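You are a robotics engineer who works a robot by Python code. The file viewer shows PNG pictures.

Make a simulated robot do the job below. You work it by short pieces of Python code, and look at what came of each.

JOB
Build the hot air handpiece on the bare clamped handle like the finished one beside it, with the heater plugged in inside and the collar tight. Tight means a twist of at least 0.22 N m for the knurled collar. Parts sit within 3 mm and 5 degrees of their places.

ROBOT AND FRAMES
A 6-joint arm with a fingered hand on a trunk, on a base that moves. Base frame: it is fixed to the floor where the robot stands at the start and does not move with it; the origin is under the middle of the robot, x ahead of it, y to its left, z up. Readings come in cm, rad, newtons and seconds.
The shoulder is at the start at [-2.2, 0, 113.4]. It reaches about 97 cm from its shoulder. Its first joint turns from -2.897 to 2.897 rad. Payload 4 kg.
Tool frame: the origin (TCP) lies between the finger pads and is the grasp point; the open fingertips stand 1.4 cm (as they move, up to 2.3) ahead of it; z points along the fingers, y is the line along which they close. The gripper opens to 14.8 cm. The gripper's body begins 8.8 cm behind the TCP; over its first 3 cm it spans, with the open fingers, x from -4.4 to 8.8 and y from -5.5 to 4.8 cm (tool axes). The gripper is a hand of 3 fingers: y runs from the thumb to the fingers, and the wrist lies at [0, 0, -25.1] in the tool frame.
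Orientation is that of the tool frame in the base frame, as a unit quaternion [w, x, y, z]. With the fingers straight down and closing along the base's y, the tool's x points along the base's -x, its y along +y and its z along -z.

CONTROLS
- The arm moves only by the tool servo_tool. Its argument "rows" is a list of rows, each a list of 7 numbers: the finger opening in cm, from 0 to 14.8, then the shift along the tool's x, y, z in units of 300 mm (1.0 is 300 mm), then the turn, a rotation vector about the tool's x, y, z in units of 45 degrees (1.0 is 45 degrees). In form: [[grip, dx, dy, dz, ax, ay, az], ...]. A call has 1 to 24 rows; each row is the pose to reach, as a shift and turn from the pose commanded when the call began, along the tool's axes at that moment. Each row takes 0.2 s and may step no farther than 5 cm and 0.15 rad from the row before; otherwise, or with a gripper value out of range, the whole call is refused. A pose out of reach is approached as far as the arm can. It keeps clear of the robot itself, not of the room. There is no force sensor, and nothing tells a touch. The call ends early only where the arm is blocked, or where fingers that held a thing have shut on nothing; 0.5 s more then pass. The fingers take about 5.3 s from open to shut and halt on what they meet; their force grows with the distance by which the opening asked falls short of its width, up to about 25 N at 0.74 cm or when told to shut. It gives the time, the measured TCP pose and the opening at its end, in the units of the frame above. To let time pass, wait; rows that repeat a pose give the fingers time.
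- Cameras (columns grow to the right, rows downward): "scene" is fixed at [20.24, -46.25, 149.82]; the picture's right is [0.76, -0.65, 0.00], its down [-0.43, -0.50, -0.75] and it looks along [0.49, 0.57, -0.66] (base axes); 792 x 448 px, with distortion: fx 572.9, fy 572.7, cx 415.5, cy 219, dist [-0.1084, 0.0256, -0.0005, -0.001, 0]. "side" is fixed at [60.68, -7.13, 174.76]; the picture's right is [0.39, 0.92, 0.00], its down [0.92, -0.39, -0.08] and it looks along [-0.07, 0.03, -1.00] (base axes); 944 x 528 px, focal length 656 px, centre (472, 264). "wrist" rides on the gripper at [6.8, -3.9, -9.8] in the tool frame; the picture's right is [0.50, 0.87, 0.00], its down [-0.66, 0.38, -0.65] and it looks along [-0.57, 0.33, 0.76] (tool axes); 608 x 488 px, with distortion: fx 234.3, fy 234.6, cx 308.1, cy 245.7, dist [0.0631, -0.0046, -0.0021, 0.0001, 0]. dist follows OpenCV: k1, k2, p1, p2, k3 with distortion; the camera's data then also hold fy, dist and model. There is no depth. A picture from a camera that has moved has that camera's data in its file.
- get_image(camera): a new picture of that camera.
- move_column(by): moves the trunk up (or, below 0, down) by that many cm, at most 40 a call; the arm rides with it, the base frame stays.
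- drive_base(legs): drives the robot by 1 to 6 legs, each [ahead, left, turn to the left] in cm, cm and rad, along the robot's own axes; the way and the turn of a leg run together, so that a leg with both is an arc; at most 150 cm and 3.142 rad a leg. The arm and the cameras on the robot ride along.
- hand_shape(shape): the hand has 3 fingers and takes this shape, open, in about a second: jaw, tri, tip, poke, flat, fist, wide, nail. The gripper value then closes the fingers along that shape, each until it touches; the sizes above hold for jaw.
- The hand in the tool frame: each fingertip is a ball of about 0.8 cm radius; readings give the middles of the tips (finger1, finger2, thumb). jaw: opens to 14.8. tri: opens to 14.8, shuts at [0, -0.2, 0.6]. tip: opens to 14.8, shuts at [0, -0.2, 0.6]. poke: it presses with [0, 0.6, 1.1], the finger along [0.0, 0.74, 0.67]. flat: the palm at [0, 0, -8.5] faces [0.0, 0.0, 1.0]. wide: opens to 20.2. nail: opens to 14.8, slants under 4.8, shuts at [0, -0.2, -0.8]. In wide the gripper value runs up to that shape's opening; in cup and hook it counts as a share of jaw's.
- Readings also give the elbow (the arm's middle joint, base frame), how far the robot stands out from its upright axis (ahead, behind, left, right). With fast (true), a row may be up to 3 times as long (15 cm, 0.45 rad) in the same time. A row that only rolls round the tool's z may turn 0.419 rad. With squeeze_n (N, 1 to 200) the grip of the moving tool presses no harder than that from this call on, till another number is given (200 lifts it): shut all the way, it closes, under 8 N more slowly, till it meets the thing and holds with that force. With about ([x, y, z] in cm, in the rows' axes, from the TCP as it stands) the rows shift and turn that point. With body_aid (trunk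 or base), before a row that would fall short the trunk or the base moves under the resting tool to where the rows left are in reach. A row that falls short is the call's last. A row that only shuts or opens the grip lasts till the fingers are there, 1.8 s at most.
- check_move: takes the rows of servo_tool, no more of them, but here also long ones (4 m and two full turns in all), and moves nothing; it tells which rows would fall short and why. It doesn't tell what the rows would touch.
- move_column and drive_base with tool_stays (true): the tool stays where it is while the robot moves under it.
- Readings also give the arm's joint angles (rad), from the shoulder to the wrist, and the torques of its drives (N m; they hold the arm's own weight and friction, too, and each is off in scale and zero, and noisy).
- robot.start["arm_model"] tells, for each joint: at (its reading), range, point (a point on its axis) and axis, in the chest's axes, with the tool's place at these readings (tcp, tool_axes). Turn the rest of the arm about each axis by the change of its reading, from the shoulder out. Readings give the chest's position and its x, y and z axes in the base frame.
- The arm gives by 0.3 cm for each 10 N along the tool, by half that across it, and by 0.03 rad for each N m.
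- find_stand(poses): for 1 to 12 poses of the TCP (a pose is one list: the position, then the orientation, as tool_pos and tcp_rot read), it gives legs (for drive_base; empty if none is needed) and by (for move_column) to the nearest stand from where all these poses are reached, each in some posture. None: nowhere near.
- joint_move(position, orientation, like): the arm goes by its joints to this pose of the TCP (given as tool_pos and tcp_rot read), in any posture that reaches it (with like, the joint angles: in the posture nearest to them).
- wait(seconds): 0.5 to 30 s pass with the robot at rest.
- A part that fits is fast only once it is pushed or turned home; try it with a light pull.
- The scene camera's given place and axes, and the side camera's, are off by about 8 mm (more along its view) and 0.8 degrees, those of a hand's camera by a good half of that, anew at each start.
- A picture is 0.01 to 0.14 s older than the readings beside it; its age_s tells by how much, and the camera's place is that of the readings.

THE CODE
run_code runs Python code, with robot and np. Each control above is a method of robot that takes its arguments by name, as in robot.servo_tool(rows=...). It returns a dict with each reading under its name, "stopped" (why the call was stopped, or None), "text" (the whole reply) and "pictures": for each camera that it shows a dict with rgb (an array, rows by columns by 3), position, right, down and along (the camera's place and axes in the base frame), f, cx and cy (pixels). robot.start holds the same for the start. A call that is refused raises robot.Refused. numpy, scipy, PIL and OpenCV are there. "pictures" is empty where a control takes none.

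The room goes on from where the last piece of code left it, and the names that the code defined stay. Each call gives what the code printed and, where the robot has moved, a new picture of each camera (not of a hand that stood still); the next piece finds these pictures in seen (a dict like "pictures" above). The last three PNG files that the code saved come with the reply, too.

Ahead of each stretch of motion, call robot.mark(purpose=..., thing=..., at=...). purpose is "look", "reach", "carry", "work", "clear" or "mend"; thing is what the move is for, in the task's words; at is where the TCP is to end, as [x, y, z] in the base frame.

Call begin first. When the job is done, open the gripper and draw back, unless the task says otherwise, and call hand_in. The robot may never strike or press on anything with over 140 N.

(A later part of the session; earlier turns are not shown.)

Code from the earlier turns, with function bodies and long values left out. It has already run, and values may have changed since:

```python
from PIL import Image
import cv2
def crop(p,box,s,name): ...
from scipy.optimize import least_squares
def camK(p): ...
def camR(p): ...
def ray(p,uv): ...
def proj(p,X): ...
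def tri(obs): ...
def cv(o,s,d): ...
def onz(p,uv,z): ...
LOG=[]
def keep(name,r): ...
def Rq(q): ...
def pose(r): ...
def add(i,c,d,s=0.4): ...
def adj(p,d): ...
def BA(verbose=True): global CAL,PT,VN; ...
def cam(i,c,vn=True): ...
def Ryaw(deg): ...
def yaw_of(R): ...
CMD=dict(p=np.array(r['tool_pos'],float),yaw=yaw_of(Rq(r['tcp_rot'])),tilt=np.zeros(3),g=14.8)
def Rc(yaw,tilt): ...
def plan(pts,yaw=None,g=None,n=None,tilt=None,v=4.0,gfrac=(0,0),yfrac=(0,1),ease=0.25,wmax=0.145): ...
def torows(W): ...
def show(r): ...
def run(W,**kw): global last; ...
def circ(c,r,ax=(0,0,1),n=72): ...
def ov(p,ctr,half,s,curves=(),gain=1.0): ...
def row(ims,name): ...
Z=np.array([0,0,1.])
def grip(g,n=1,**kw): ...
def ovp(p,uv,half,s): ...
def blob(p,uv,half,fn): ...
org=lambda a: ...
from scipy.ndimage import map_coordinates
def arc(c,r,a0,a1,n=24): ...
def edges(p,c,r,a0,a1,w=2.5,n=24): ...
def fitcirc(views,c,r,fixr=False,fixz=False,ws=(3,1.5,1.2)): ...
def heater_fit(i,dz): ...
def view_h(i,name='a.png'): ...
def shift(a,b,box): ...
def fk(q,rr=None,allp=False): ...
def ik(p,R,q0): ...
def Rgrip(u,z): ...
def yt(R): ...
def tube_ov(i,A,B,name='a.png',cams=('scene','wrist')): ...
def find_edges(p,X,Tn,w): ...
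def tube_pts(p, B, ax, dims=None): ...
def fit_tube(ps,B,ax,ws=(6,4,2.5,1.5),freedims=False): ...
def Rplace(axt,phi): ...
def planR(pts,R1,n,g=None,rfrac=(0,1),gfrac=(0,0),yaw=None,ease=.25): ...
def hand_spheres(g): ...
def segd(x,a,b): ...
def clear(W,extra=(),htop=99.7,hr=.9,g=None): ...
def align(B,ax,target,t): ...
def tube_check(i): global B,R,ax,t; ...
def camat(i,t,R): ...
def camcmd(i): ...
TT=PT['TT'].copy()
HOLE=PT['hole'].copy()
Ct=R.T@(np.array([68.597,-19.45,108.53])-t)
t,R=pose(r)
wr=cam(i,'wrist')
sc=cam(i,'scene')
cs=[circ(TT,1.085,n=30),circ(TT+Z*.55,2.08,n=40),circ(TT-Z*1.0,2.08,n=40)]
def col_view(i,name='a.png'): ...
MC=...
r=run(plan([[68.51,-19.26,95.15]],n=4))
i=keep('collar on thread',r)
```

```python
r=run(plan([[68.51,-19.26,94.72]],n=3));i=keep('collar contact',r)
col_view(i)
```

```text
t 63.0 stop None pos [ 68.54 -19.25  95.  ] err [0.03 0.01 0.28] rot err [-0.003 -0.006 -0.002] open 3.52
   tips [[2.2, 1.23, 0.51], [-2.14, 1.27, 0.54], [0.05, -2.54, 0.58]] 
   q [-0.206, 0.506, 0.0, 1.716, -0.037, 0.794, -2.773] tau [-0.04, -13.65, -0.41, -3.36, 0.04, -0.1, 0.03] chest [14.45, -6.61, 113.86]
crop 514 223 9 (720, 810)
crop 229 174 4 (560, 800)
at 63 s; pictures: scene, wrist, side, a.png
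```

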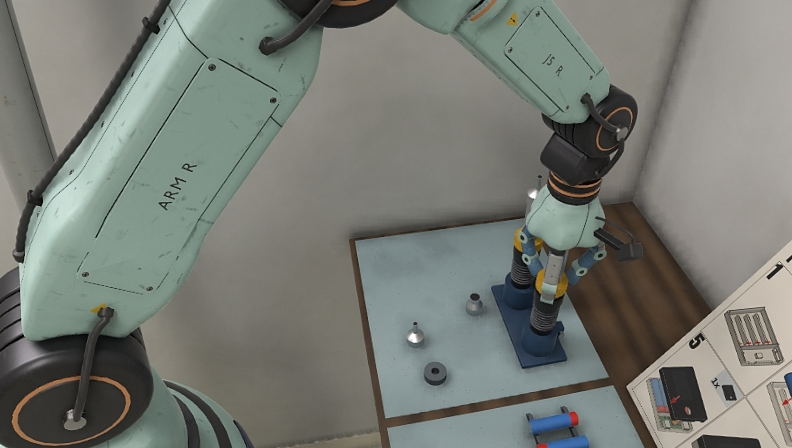

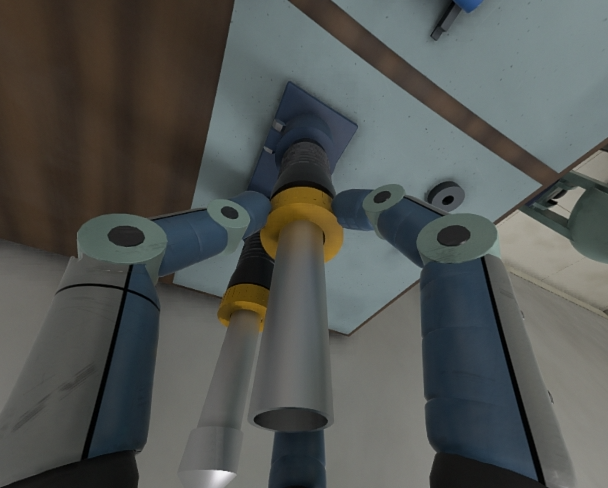

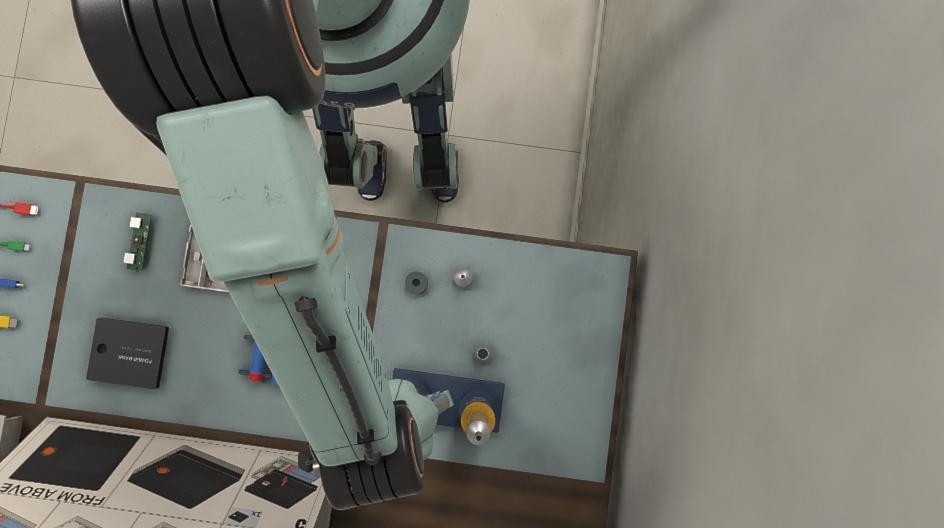

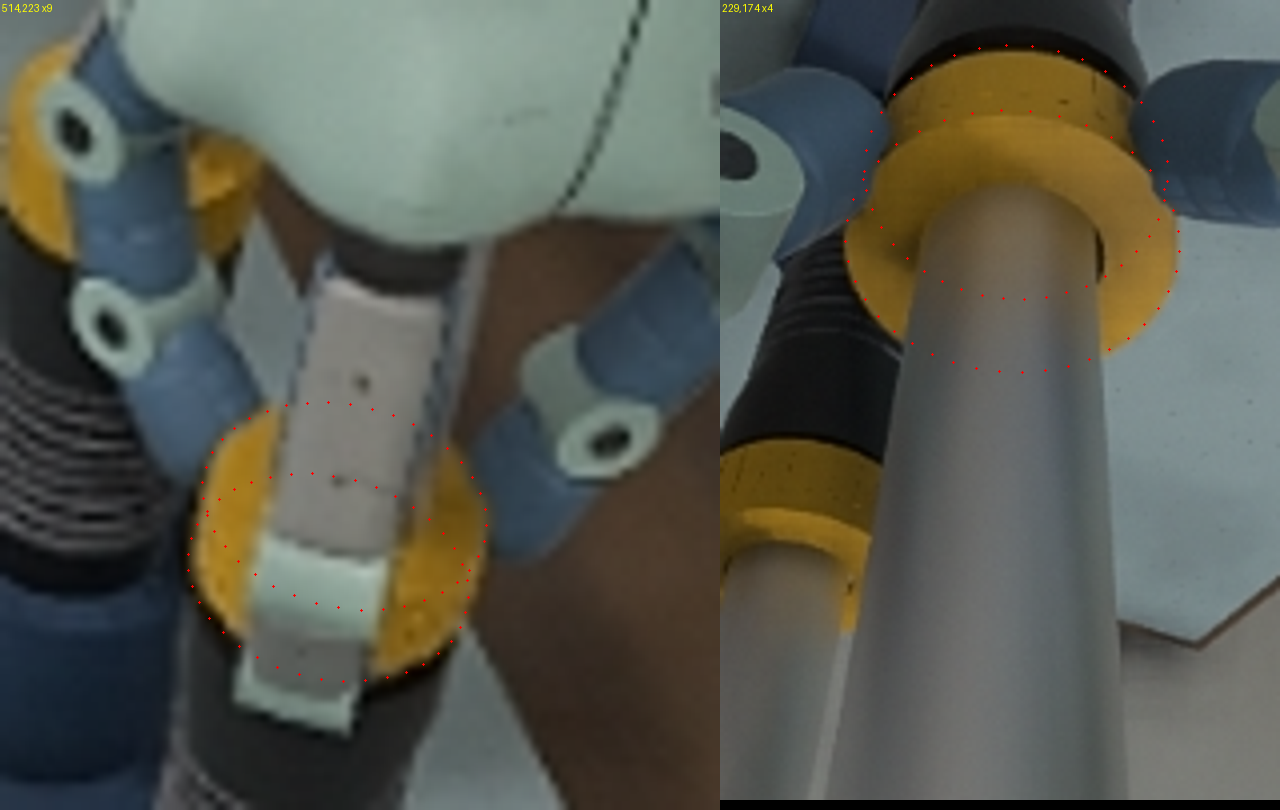

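```python
robot.mark(purpose='work',thing='knurled collar',at=[68.51,-19.26,94.7])
W=plan([CMD['p']],yaw=-122,wmax=.3,ease=.15);print(len(W),clear(W,g=4)[:,3].min())
r=run(W);i=keep('stroke1',r)
col_view(i)
```

```text
13 0.8584346314433491
t 65.9 stop None pos [ 68.57 -19.27  94.96] err [ 0.06 -0.01  0.24] rot err [-0.006 -0.001  0.001] open 3.7
   tips [[2.2, 1.21, 0.47], [-2.14, 1.27, 0.54], [0.02, -2.53, 0.56]] 
   q [-0.206, 0.508, 0.0, 1.714, -0.042, 0.796, 0.37] tau [-1.59, -16.29, -0.52, -4.7, 0.36, -0.32, 0.14] chest [14.46, -6.64, 113.85]
crop 514 223 9 (720, 810)
crop 226 177 4 (560, 800)
at 66 s; pictures: scene, wrist, side, a.png
```

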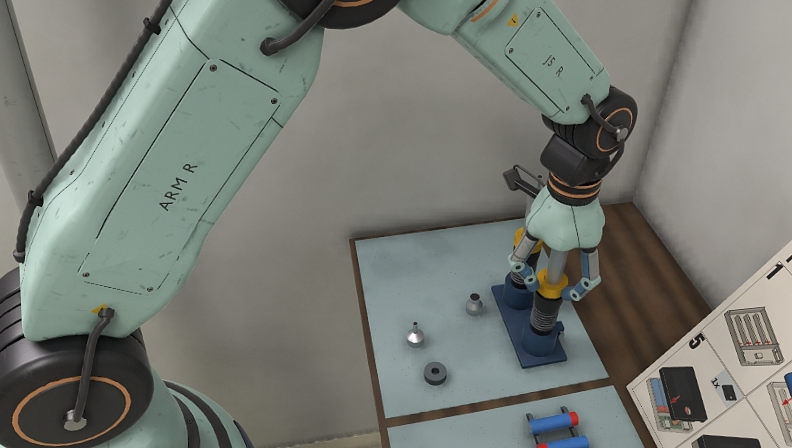

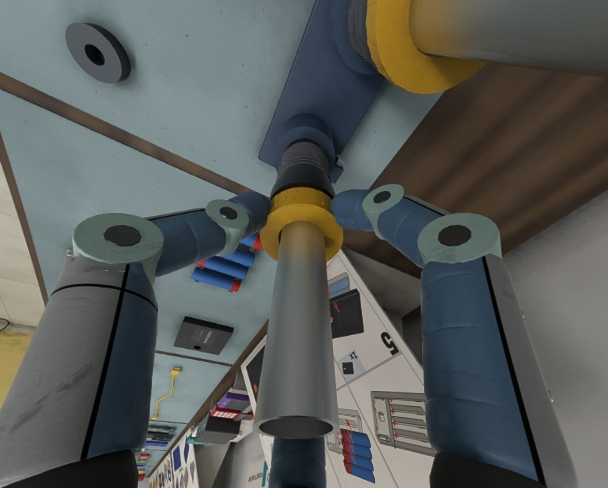

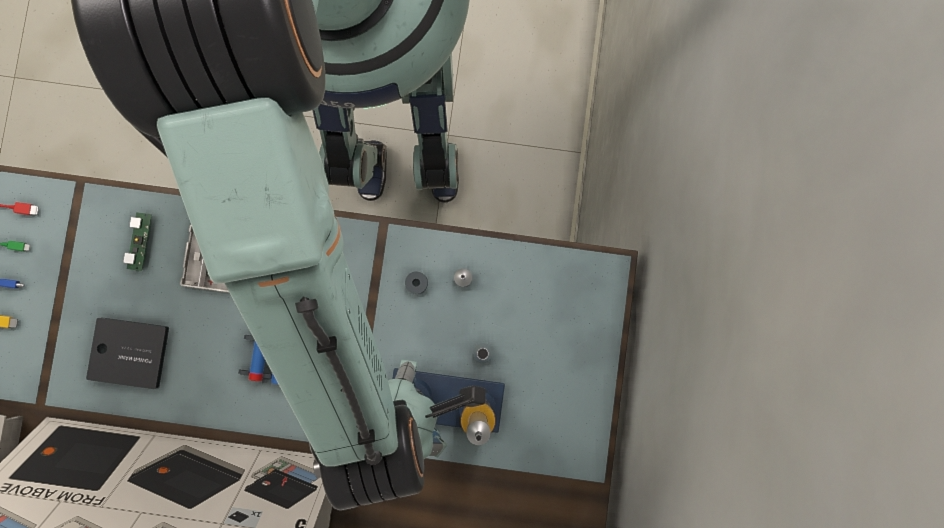

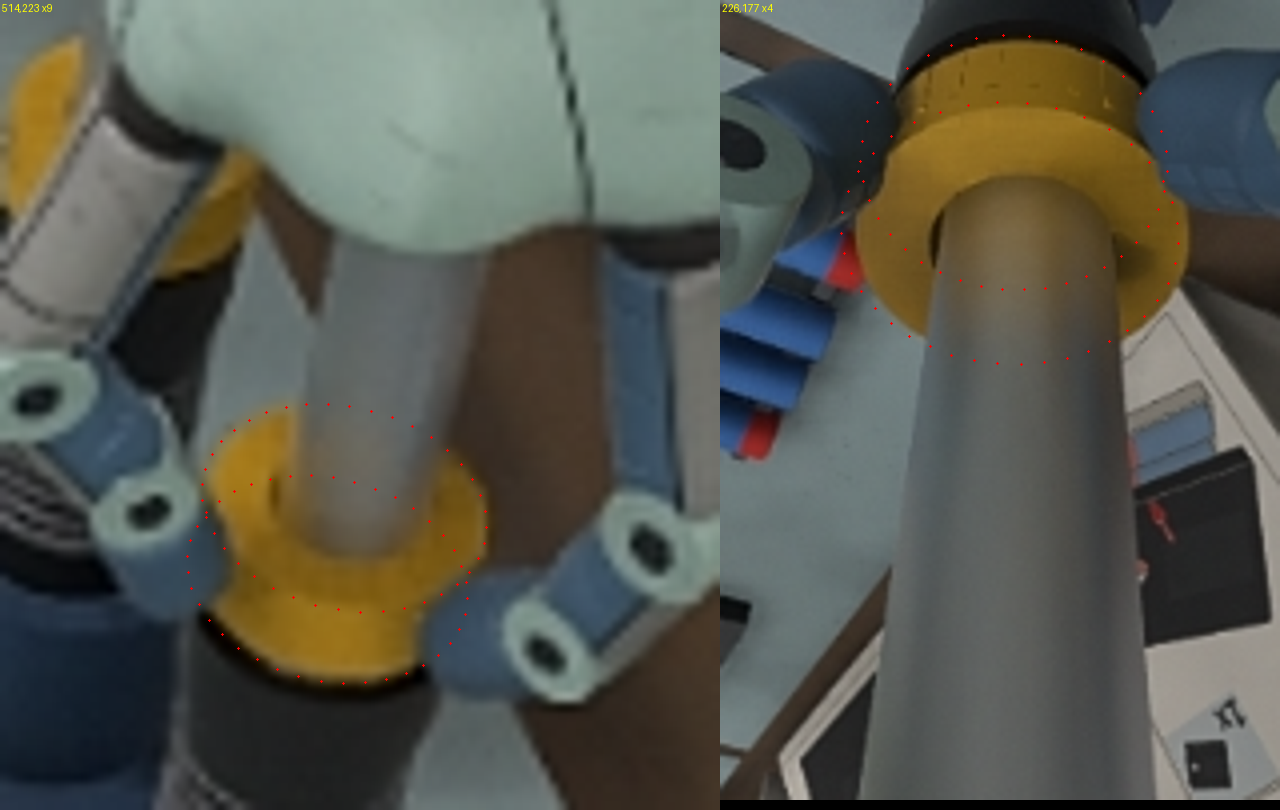

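```python
def colfit(i):
    t,R=pose(LOG[i]['r']);wr=camat(i,t,R);az=yaw_of(R)+210
    c,_=fitcirc([(wr,az-35,az+35),(wr,az+80,az+110),(wr,az-110,az-80)],t+R@Ct,2.08,fixr=True,ws=(2.5,1.5,1.2));return wr,c,az
def unwrap(i,half=50):
    wr,c,az=colfit(i)
    A,H_=np.meshgrid(np.radians(az+np.linspace(-half,half,half*20+1)),np.linspace(0,1.55,120))
    X=np.c_[c[0]+2.08*np.cos(A.ravel()),c[1]+2.08*np.sin(A.ravel()),c[2]-H_.ravel()]
    u=proj(wr,X);g=wr['rgb'].astype(float)[...,:2].sum(2)
    U=map_coordinates(g,[u[:,1],u[:,0]],order=3).reshape(A.shape)
    U=U/cv2.GaussianBlur(U,(0,0),sigmaX=40,sigmaY=10)-1;return U
def stack(ids,name='b.png'):
    Us=[unwrap(j) for j in ids]
    Image.fromarray(np.clip(128+700*np.vstack([np.vstack([U,np.ones((6,U.shape[1]))]) for U in Us]),0,255).astype(np.uint8)).save(name);return Us
Us=stack([28,29,30])
print(np.mean([l['r']['joint torques'][6] for l in LOG[:29]]),np.std([l['r']['joint torques'][6] for l in LOG[:29]]))
def colz(i):
    sc=cam(i,'scene');c=np.r_[HOLE[:2],93.3]
    for w in (3,1.5):
        e=edges(sc,c,2.08,185,245,w)
        c[2]=least_squares(lambda z:[np.linalg.norm(onz(sc,u,z[0])[:2]-HOLE[:2])-2.08 for u in e],[c[2]],loss='cauchy',f_scale=.03).x[0]
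    return round(c[2],3)
print(colz(30))
e=edges(cam(0,'scene'),np.r_[MC[:2],93.0],2.08,185,245,2.5);M2=PT['mtip'][:2]+(HOLE-TT)[:2]
print('model',least_squares(lambda z:[np.linalg.norm(onz(cam(0,'scene'),u,z[0])[:2]-M2)-2.08 for u in e],[93],loss='cauchy',f_scale=.03).x)
```

```text
circle [ 68.464 -19.131  95.065] 2.08 med res 0.1
circle [ 68.451 -19.128  94.979] 2.08 med res 0.1
circle [ 68.653 -19.409  94.96 ] 2.08 med res 0.1
0.03793103448275863 0.029288023955291138
93.497
model [93.116]
at 66 s; pictures: b.png
```

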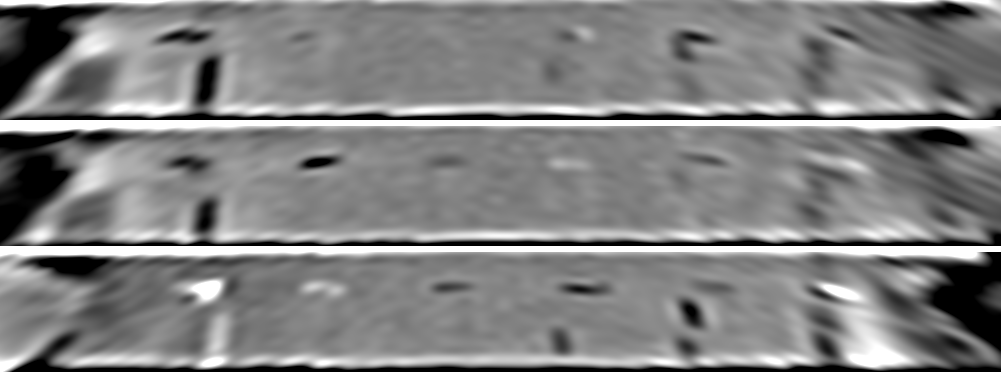

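```python
XY=np.array([68.52,-19.29])
def rewind(z,yaw=58):
    W=[(np.r_[XY,z],CMD['yaw'],CMD['tilt'],5.1)]
    r=grip(5.1)
    keep('released',r);print('collar bottom z',colz(len(LOG)-1))
    r=run(plan([np.r_[XY,z]],yaw=yaw,wmax=.36,ease=.15)) if False else run(plan([CMD['p']],yaw=yaw,wmax=.38,ease=.15))
    return r
r=rewind(94.9)
r=run([(np.r_[XY,94.92],CMD['yaw'],CMD['tilt'],5.1),(np.r_[XY,94.92],CMD['yaw'],CMD['tilt'],0)],squeeze_n=14);i0=keep('regrip2',r)
W=plan([np.r_[XY,94.7]],yaw=-122,wmax=.3,ease=.15)
try: r=run(W)
except robot.Refused as e:
    print(e);W=[(np.r_[XY,94.7],)+w[1:] for w in W];r=run(W)
i=keep('stroke2',r);print(colz(i));col_view(i);stack([i0,i]);
```

```text
t 66.8 stop None pos [ 68.46 -19.3   94.61] err [-0.05 -0.04 -0.11] rot err [-0.004 -0.002  0.001] open 5.03
   tips [[2.92, 1.66, 0.63], [-2.91, 1.65, 0.62], [0.06, -3.29, 0.59]] 
   q [-0.206, 0.511, 0.0, 1.716, -0.04, 0.792, 0.37] tau [-0.11, -18.01, -0.77, -5.42, 0.05, -0.03, 0.03] chest [14.5, -6.62, 113.85]
collar bottom z 93.505
t 69.2 stop None pos [ 68.52 -19.31  94.61] err [ 0.01 -0.05 -0.11] rot err [0.    0.    0.003] open 5.01
   tips [[2.92, 1.66, 0.63], [-2.91, 1.65, 0.62], [0.06, -3.29, 0.59]] 
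   q [-0.204, 0.513, 0.0, 1.712, -0.035, 0.796, -2.779] tau [-0.46, -18.11, -0.57, -6.13, 0.02, 0.01, 0.08] chest [14.56, -6.62, 113.7]
t 70.5 stop None pos [ 68.41 -19.4   94.88] err [-0.11 -0.11 -0.04] rot err [ 0.002  0.001 -0.002] open 3.48
   tips [[2.19, 1.29, 0.63], [-2.19, 1.33, 0.55], [-0.06, -2.49, 0.58]] 
   q [-0.204, 0.511, 0.0, 1.712, -0.035, 0.799, -2.777] tau [-0.29, -18.83, -0.46, -5.5, 0.05, -0.15, 0.07] chest [14.57, -6.63, 113.69]
t 73.5 stop None pos [ 68.52 -19.39  94.8 ] err [ 0.  -0.1  0.1] rot err [ 0.003 -0.001 -0.002] open 3.48
   tips [[2.19, 1.29, 0.63], [-2.19, 1.33, 0.55], [-0.06, -2.49, 0.58]] 
   q [-0.204, 0.511, 0.0, 1.716, -0.033, 0.792, 0.365] tau [-0.31, -18.36, -0.55, -5.28, 0.02, -0.1, 0.02] chest [14.56, -6.62, 113.7]
93.437
crop 514 223 9 (720, 810)
crop 226 179 4 (560, 800)
circle [ 68.344 -19.252  94.991] 2.08 med res 0.09
circle [ 68.586 -19.562  94.919] 2.08 med res 0.1
at 74 s; pictures: scene, wrist, side, a.png, b.png
```

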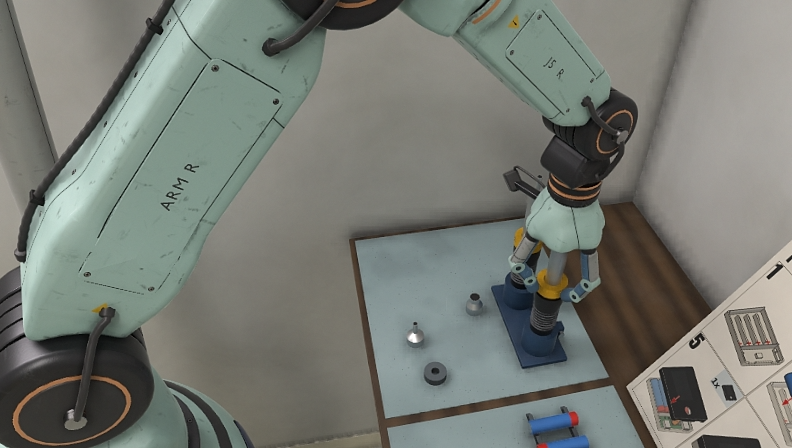

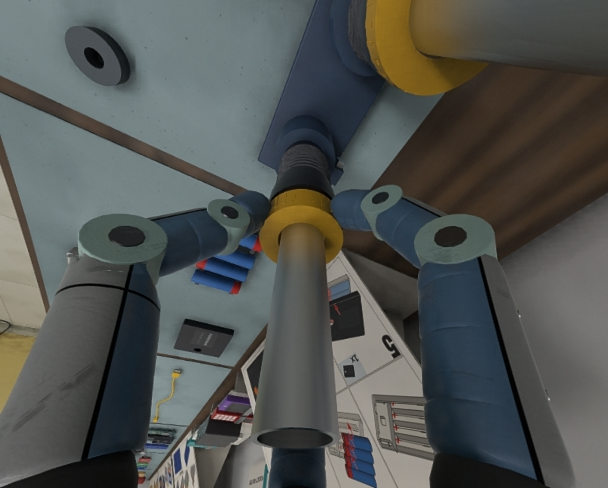

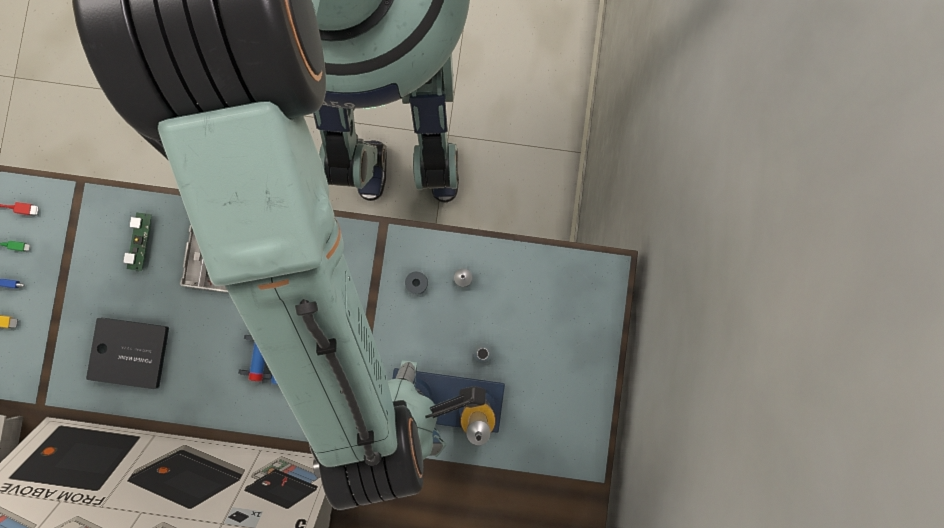

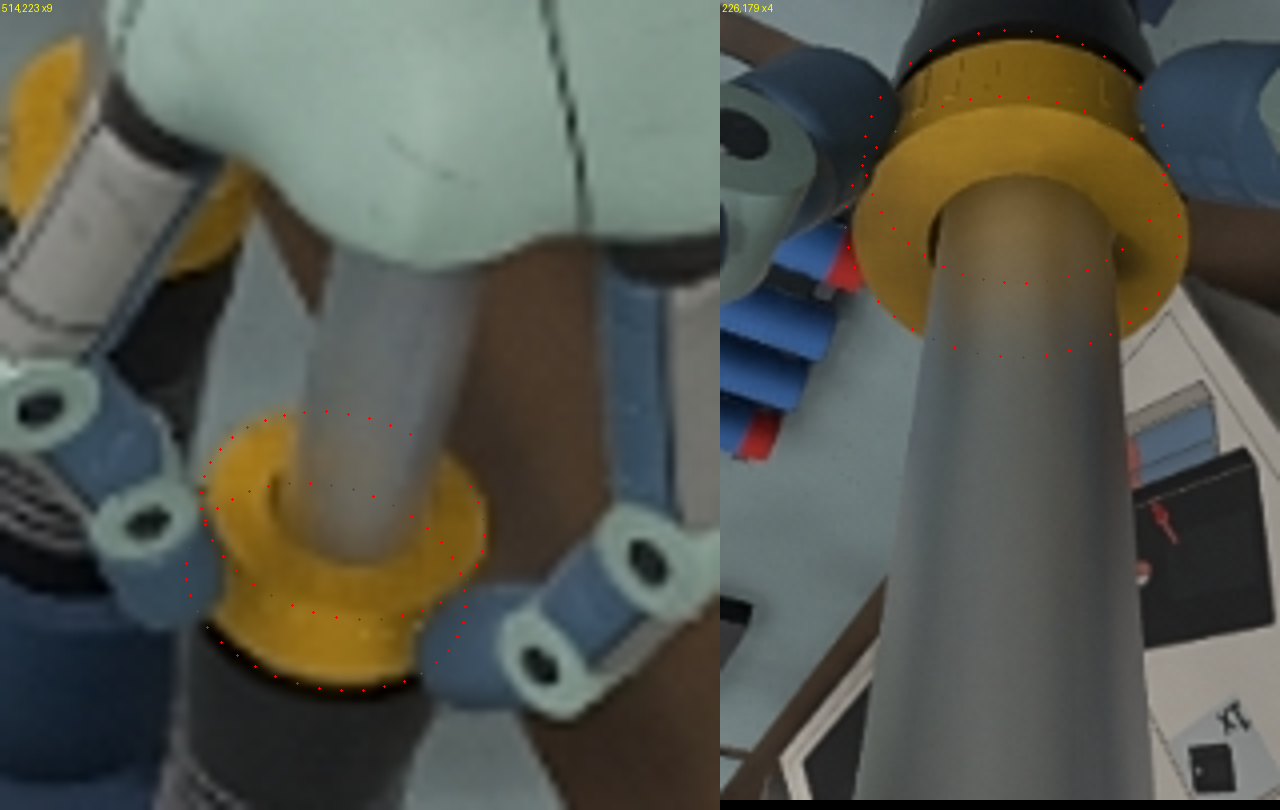

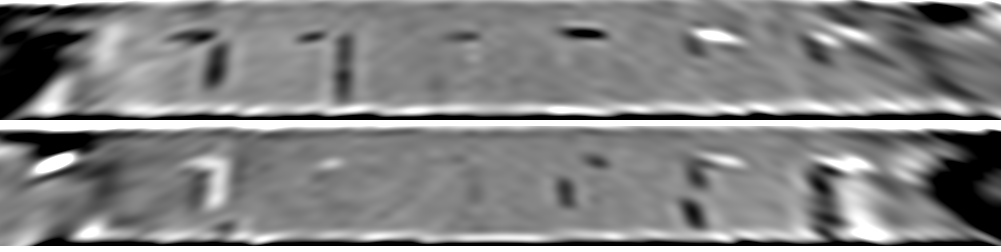

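```python
XY=np.array([68.53,-19.28])
def stroke(z,y0=64,y1=-124,sq=8,dz=.1):
    global r,i,i0
    r=grip(5.0)
    r=run(plan([np.r_[XY,z]],yaw=y0,wmax=.38,ease=.15))
    r=grip(0,squeeze_n=sq);i0=keep('regrip',r)
    r=run(plan([np.r_[XY,z-dz]],yaw=y1,wmax=.3,ease=.15));i=keep('stroke',r)
    print('==== collar z',colz(i),'tau7',r['joint torques'][6]);return r['joint torques'][6]
if stroke(94.82)<.17: stroke(94.74)
col_view(i);stack([i0,i]);
```

```text
t 74.5 stop None pos [ 68.51 -19.39  94.79] err [-0.01 -0.1   0.09] rot err [ 0.003 -0.001 -0.   ] open 4.93
   tips [[2.84, 1.66, 0.61], [-2.88, 1.63, 0.61], [-0.01, -3.35, 0.58]] 
   q [-0.204, 0.511, 0.0, 1.716, -0.033, 0.792, 0.363] tau [-0.39, -17.88, -0.45, -5.62, 0.02, -0.04, 0.06] chest [14.56, -6.62, 113.7]
t 77.1 stop None pos [ 68.45 -19.23  94.94] err [-0.08  0.05  0.12] rot err [0.003 0.002 0.   ] open 4.97
   tips [[2.84, 1.66, 0.61], [-2.95, 1.72, 0.54], [-0.01, -3.35, 0.58]] 
   q [-0.202, 0.511, 0.0, 1.712, -0.031, 0.799, -2.887] tau [0.0, -18.24, -0.14, -5.85, -0.02, -0.01, 0.04] chest [14.56, -6.62, 113.7]
t 78.2 stop None pos [ 68.45 -19.25  94.9 ] err [-0.08  0.03  0.08] rot err [ 0.002  0.001 -0.004] open 3.55
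   tips [[2.14, 1.26, 0.59], [-2.22, 1.29, 0.51], [0.01, -2.63, 0.71]] 
   q [-0.202, 0.511, 0.0, 1.712, -0.031, 0.798, -2.883] tau [-0.36, -18.51, -0.4, -5.93, -0.02, -0.09, 0.02] chest [14.57, -6.63, 113.69]
t 81.1 stop None pos [ 68.51 -19.29  94.66] err [-0.02 -0.01 -0.06] rot err [-0.002 -0.001  0.005] open 3.44
   tips [[2.14, 1.26, 0.59], [-2.22, 1.29, 0.51], [0.01, -2.63, 0.71]] 
   q [-0.204, 0.511, 0.0, 1.716, -0.035, 0.791, 0.396] tau [0.1, -18.92, -0.46, -5.79, 0.12, -0.07, 0.08] chest [14.55, -6.62, 113.7]
==== collar z 93.371 tau7 0.08
t 82.1 stop None pos [ 68.51 -19.29  94.66] err [-0.02 -0.01 -0.06] rot err [-0.002 -0.001  0.008] open 5.16
   tips [[2.93, 1.73, 0.62], [-2.89, 1.55, 0.62], [-0.05, -3.38, 0.52]] 
   q [-0.204, 0.511, 0.0, 1.716, -0.035, 0.791, 0.394] tau [-0.25, -18.04, -0.76, -5.58, 0.0, -0.04, 0.04] chest [14.56, -6.62, 113.7]
t 84.7 stop None pos [ 68.52 -19.16  94.74] err [-0.01  0.12  0.  ] rot err [ 0.002  0.001 -0.002] open 5.1
   tips [[2.94, 1.63, 0.59], [-2.88, 1.79, 0.64], [0.01, -3.28, 0.6]] 
   q [-0.204, 0.515, 0.0, 1.71, -0.031, 0.798, -2.885] tau [-0.23, -17.78, -0.5, -5.72, 0.02, -0.1, 0.07] chest [14.56, -6.62, 113.7]
t 86.2 stop None pos [ 68.5  -19.18  94.72] err [-0.03  0.1  -0.02] rot err [ 0.002  0.001 -0.003] open 3.7
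   tips [[2.2, 1.39, 0.61], [-2.16, 1.29, 0.55], [0.02, -2.58, 0.64]] 
   q [-0.202, 0.513, 0.0, 1.712, -0.031, 0.796, -2.88] tau [-0.8, -18.51, -0.31, -6.13, 0.01, -0.15, 0.02] chest [14.55, -6.63, 113.7]
t 89.3 stop None pos [ 68.5  -19.34  94.61] err [-0.03 -0.06 -0.03] rot err [-0.001  0.002  0.004] open 3.64
   tips [[2.2, 1.39, 0.61], [-2.22, 1.31, 0.59], [0.02, -2.58, 0.64]] 
   q [-0.204, 0.515, 0.0, 1.712, -0.037, 0.796, 0.398] tau [-0.67, -18.71, -0.36, -5.14, 0.07, 0.02, 0.01] chest [14.56, -6.63, 113.7]
==== collar z 93.268 tau7 0.01
crop 514 223 9 (720, 810)
crop 227 181 4 (560, 800)
circle [ 68.419 -19.064  94.79 ] 2.08 med res 0.1
circle [ 68.56  -19.476  94.699] 2.08 med res 0.1
at 89 s; pictures: scene, wrist, side, a.png, b.png
```

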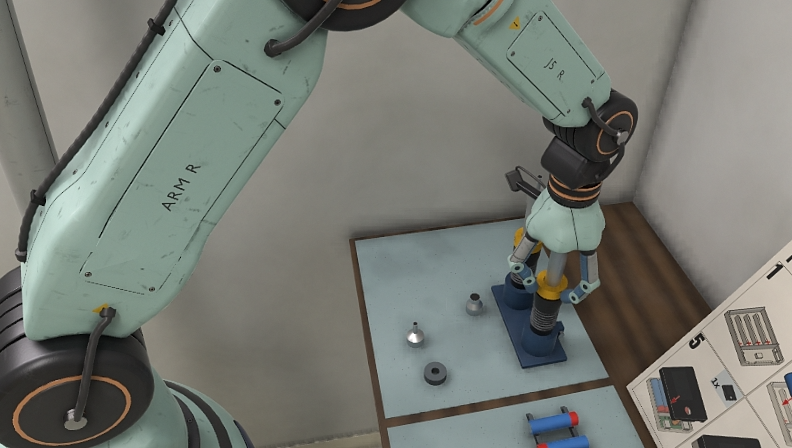

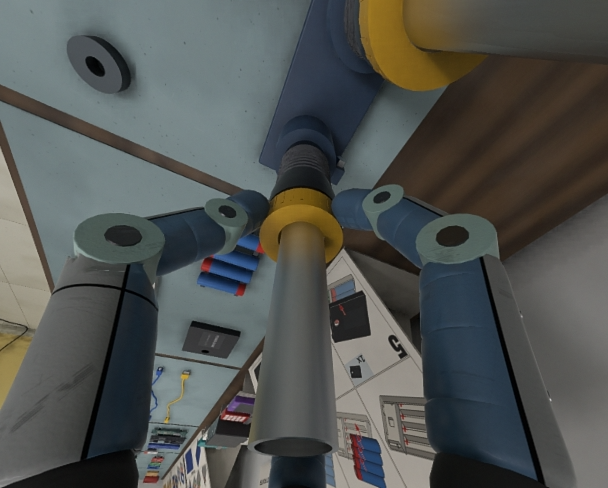

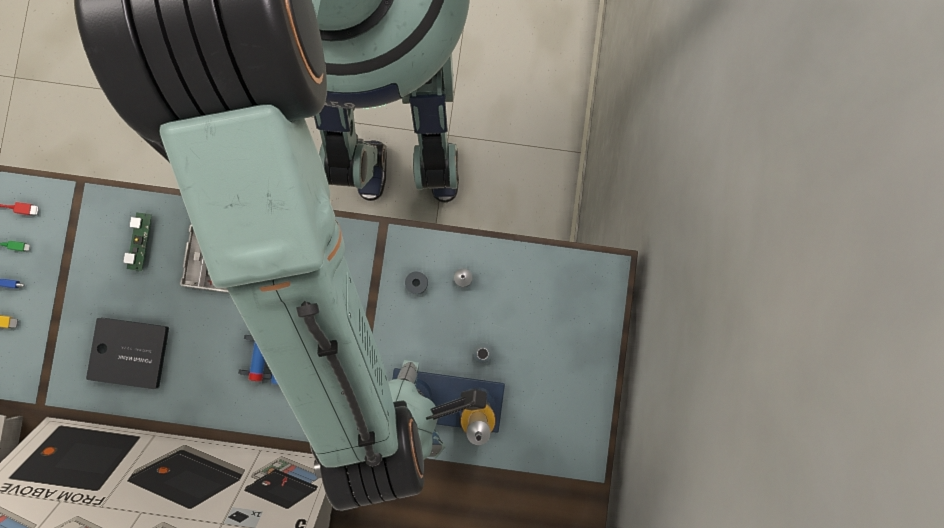

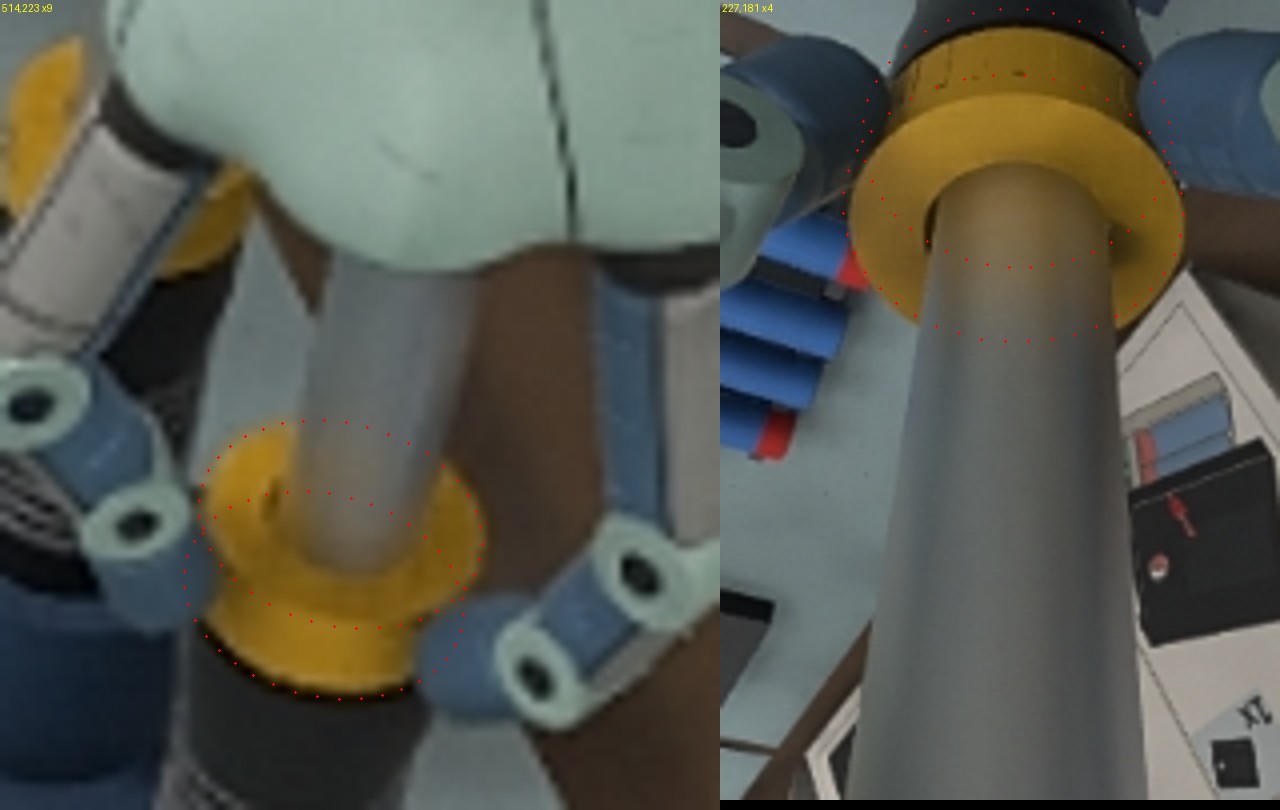

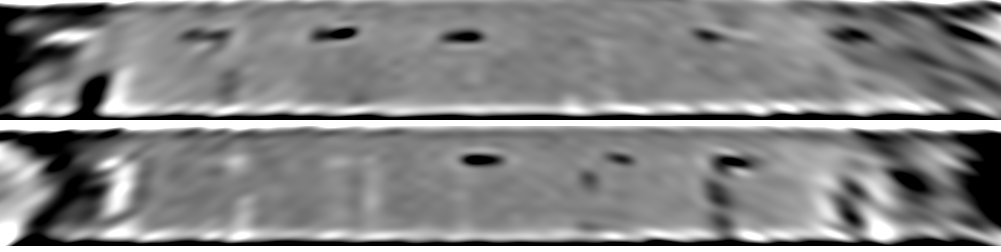

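```python
stroke(94.67,dz=.08)
col_view(i);stack([i0,i]);
```

```text
t 90.2 stop None pos [ 68.48 -19.33  94.61] err [-0.05 -0.05 -0.03] rot err [-0.     0.004  0.004] open 5.04
   tips [[2.85, 1.8, 0.63], [-2.85, 1.71, 0.6], [0.09, -3.36, 0.65]] 
   q [-0.204, 0.515, 0.0, 1.712, -0.037, 0.796, 0.398] tau [-0.48, -17.82, -0.57, -5.75, -0.01, -0.01, 0.03] chest [14.56, -6.62, 113.7]
t 92.8 stop None pos [ 68.5  -19.28  94.74] err [-0.03  0.    0.07] rot err [-0.     0.004  0.005] open 5.01
   tips [[2.85, 1.8, 0.63], [-2.85, 1.71, 0.6], [0.09, -3.36, 0.65]] 
   q [-0.204, 0.513, 0.0, 1.71, -0.035, 0.799, -2.887] tau [-0.49, -18.68, -0.39, -5.69, -0.06, -0.08, 0.02] chest [14.55, -6.62, 113.7]
t 93.8 stop None pos [ 68.51 -19.3   94.72] err [-0.02 -0.02  0.05] rot err [-0.     0.004  0.002] open 3.83
   tips [[2.31, 1.3, 0.66], [-2.22, 1.28, 0.45], [0.0, -2.55, 0.56]] 
   q [-0.204, 0.513, 0.0, 1.712, -0.035, 0.799, -2.883] tau [-0.47, -18.22, -0.32, -5.65, -0.01, 0.03, 0.04] chest [14.57, -6.63, 113.69]
t 96.7 stop None pos [ 68.57 -19.3   94.53] err [ 0.04 -0.02 -0.06] rot err [-0.002  0.004  0.001] open 3.76
   tips [[2.21, 1.33, 0.53], [-2.22, 1.28, 0.45], [0.0, -2.55, 0.56]] 
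   q [-0.206, 0.518, 0.0, 1.709, -0.038, 0.799, 0.401] tau [-0.25, -18.6, -0.41, -5.5, 0.1, -0.05, 0.01] chest [14.56, -6.63, 113.7]
==== collar z 93.184 tau7 0.01
crop 514 223 9 (720, 810)
crop 223 182 4 (560, 800)
circle [ 68.464 -19.142  94.667] 2.08 med res 0.1
circle [ 68.579 -19.462  94.517] 2.08 med res 0.1
at 97 s; pictures: scene, wrist, side, a.png, b.png
```

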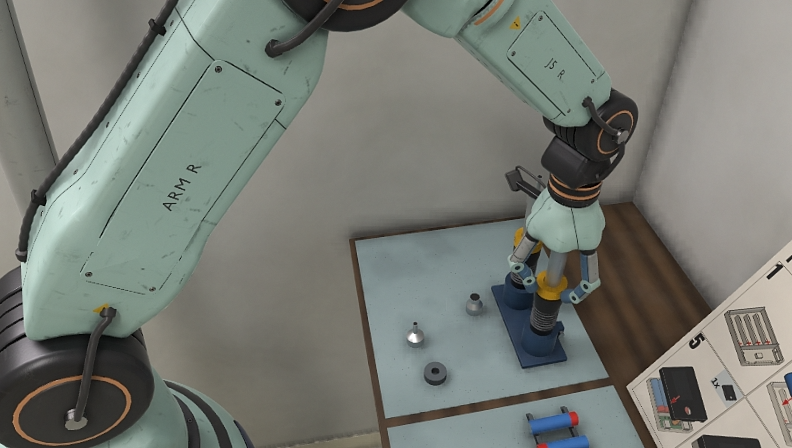

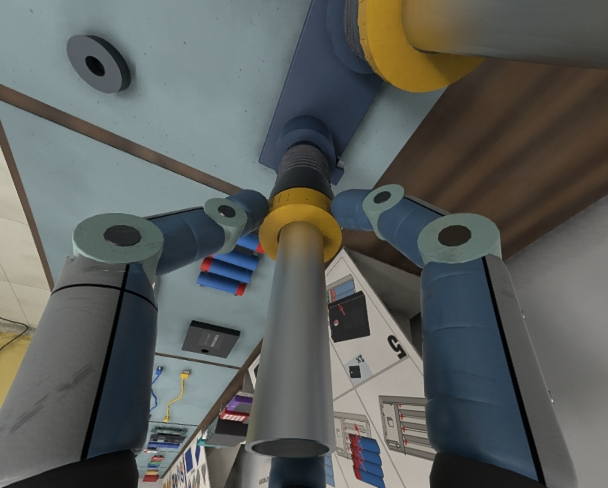

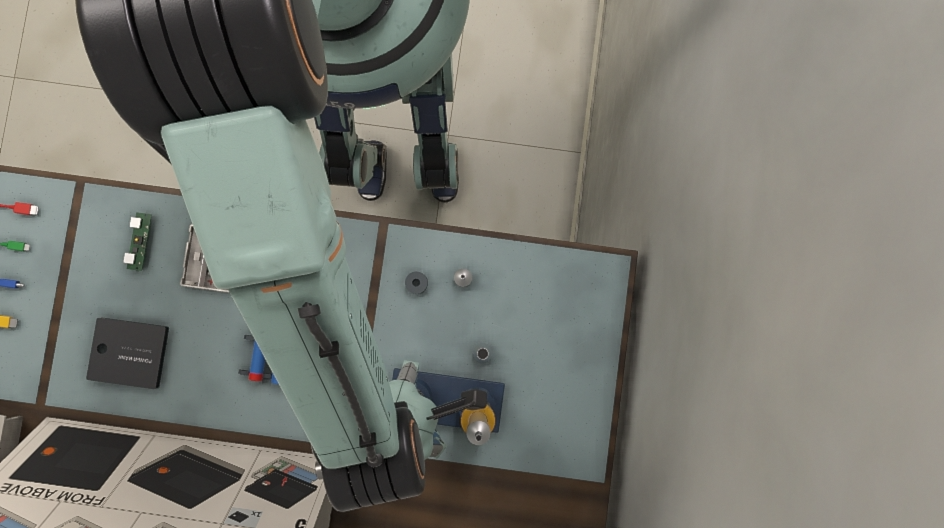

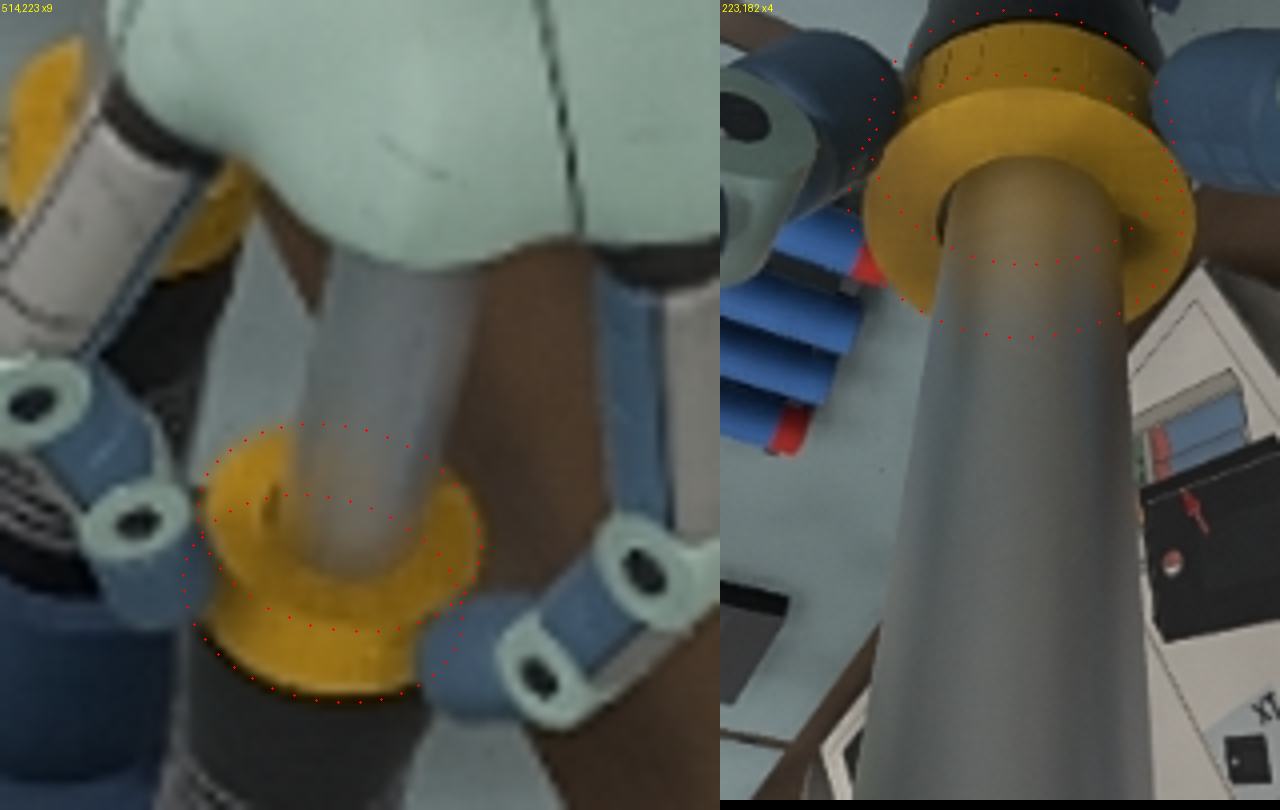

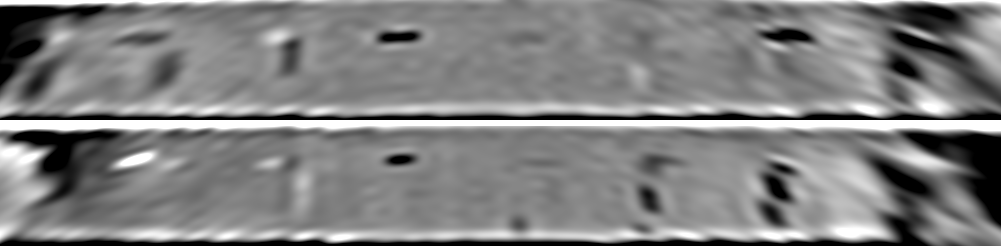

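```python
def staged(z,sq=10,ys=(2,-61,-124)):
    global r,i,i0
    r=grip(5.0)
    r=run(plan([np.r_[XY,z]],yaw=64,wmax=.38,ease=.15))
    r=grip(0,squeeze_n=sq);i0=keep('regrip',r)
    for k,y in enumerate(ys):
        r=run(plan([np.r_[XY,z-.02*(k+1)]],yaw=y,wmax=.3,ease=.15));i=keep('stage',r)
        print('==== yaw',y,'tau7',r['joint torques'][6])
        if r['joint torques'][6]>.15 or r['stopped']: break
staged(94.61)
print(colz(i));col_view(i);stack(range(i0,i+1));
```

```text
t 97.7 stop None pos [ 68.56 -19.29  94.54] err [ 0.03 -0.01 -0.05] rot err [-0.     0.004  0.005] open 4.99
   tips [[2.82, 1.58, 0.53], [-2.87, 1.69, 0.6], [0.08, -3.33, 0.59]] 
   q [-0.206, 0.517, 0.0, 1.71, -0.038, 0.798, 0.398] tau [-0.17, -18.09, -0.74, -5.59, 0.03, -0.03, 0.01] chest [14.56, -6.62, 113.7]
t 100.3 stop None pos [ 68.55 -19.29  94.58] err [ 0.02 -0.01 -0.03] rot err [0.003 0.002 0.003] open 5.01
   tips [[2.82, 1.58, 0.53], [-2.94, 1.65, 0.49], [0.08, -3.33, 0.59]] 
   q [-0.204, 0.515, 0.0, 1.71, -0.031, 0.796, -2.885] tau [-0.32, -18.28, -0.31, -5.84, 0.01, -0.1, 0.05] chest [14.56, -6.62, 113.7]
t 102.2 stop None pos [ 68.57 -19.3   94.55] err [ 0.04 -0.02 -0.06] rot err [ 0.004  0.    -0.003] open 3.66
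   tips [[2.22, 1.26, 0.46], [-2.12, 1.28, 0.43], [-0.01, -2.5, 0.6]] 
   q [-0.204, 0.515, 0.0, 1.712, -0.033, 0.794, -2.882] tau [-1.2, -19.38, -0.33, -5.24, 0.13, 0.39, 0.09] chest [14.59, -6.64, 113.7]
t 103.6 stop None pos [ 68.54 -19.31  94.52] err [ 0.01 -0.03 -0.07] rot err [-0.004 -0.004  0.003] open 3.6
   tips [[2.22, 1.26, 0.46], [-2.18, 1.18, 0.52], [-0.01, -2.5, 0.6]] 
   q [-0.206, 0.511, 0.0, 1.721, -0.04, 0.784, -1.798] tau [-1.33, -19.08, -0.5, -5.32, 0.29, 0.42, 0.12] chest [14.59, -6.64, 113.7]
==== yaw 2 tau7 0.12
t 105.1 stop None pos [ 68.47 -19.41  94.47] err [-0.06 -0.13 -0.1 ] rot err [-0.001  0.005 -0.003] open 3.52
   tips [[2.25, 1.27, 0.57], [-2.36, 1.27, 0.51], [-0.01, -2.5, 0.6]] 
   q [-0.206, 0.515, 0.0, 1.714, -0.04, 0.794, -0.693] tau [-0.43, -19.1, -0.24, -6.28, 0.2, 0.11, 0.08] chest [14.58, -6.64, 113.7]
==== yaw -61 tau7 0.08
t 106.6 stop None pos [ 68.46 -19.42  94.42] err [-0.07 -0.14 -0.13] rot err [-0.002  0.004 -0.001] open 3.64
   tips [[2.38, 1.14, 0.57], [-2.15, 1.39, 0.5], [-0.01, -2.5, 0.6]] 
   q [-0.204, 0.517, 0.0, 1.714, -0.038, 0.794, 0.403] tau [-1.88, -19.6, -0.42, -6.82, 0.7, -0.39, 0.17] chest [14.55, -6.66, 113.69]
==== yaw -124 tau7 0.17
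93.066
crop 514 223 9 (720, 810)
crop 224 183 4 (560, 800)
circle [ 68.469 -19.162  94.502] 2.08 med res 0.1
circle [ 68.627 -19.193  94.483] 2.08 med res 0.1
circle [ 68.665 -19.432  94.392] 2.08 med res 0.1
circle [ 68.549 -19.564  94.344] 2.08 med res 0.11
at 107 s; pictures: scene, wrist, side, a.png, b.png
```

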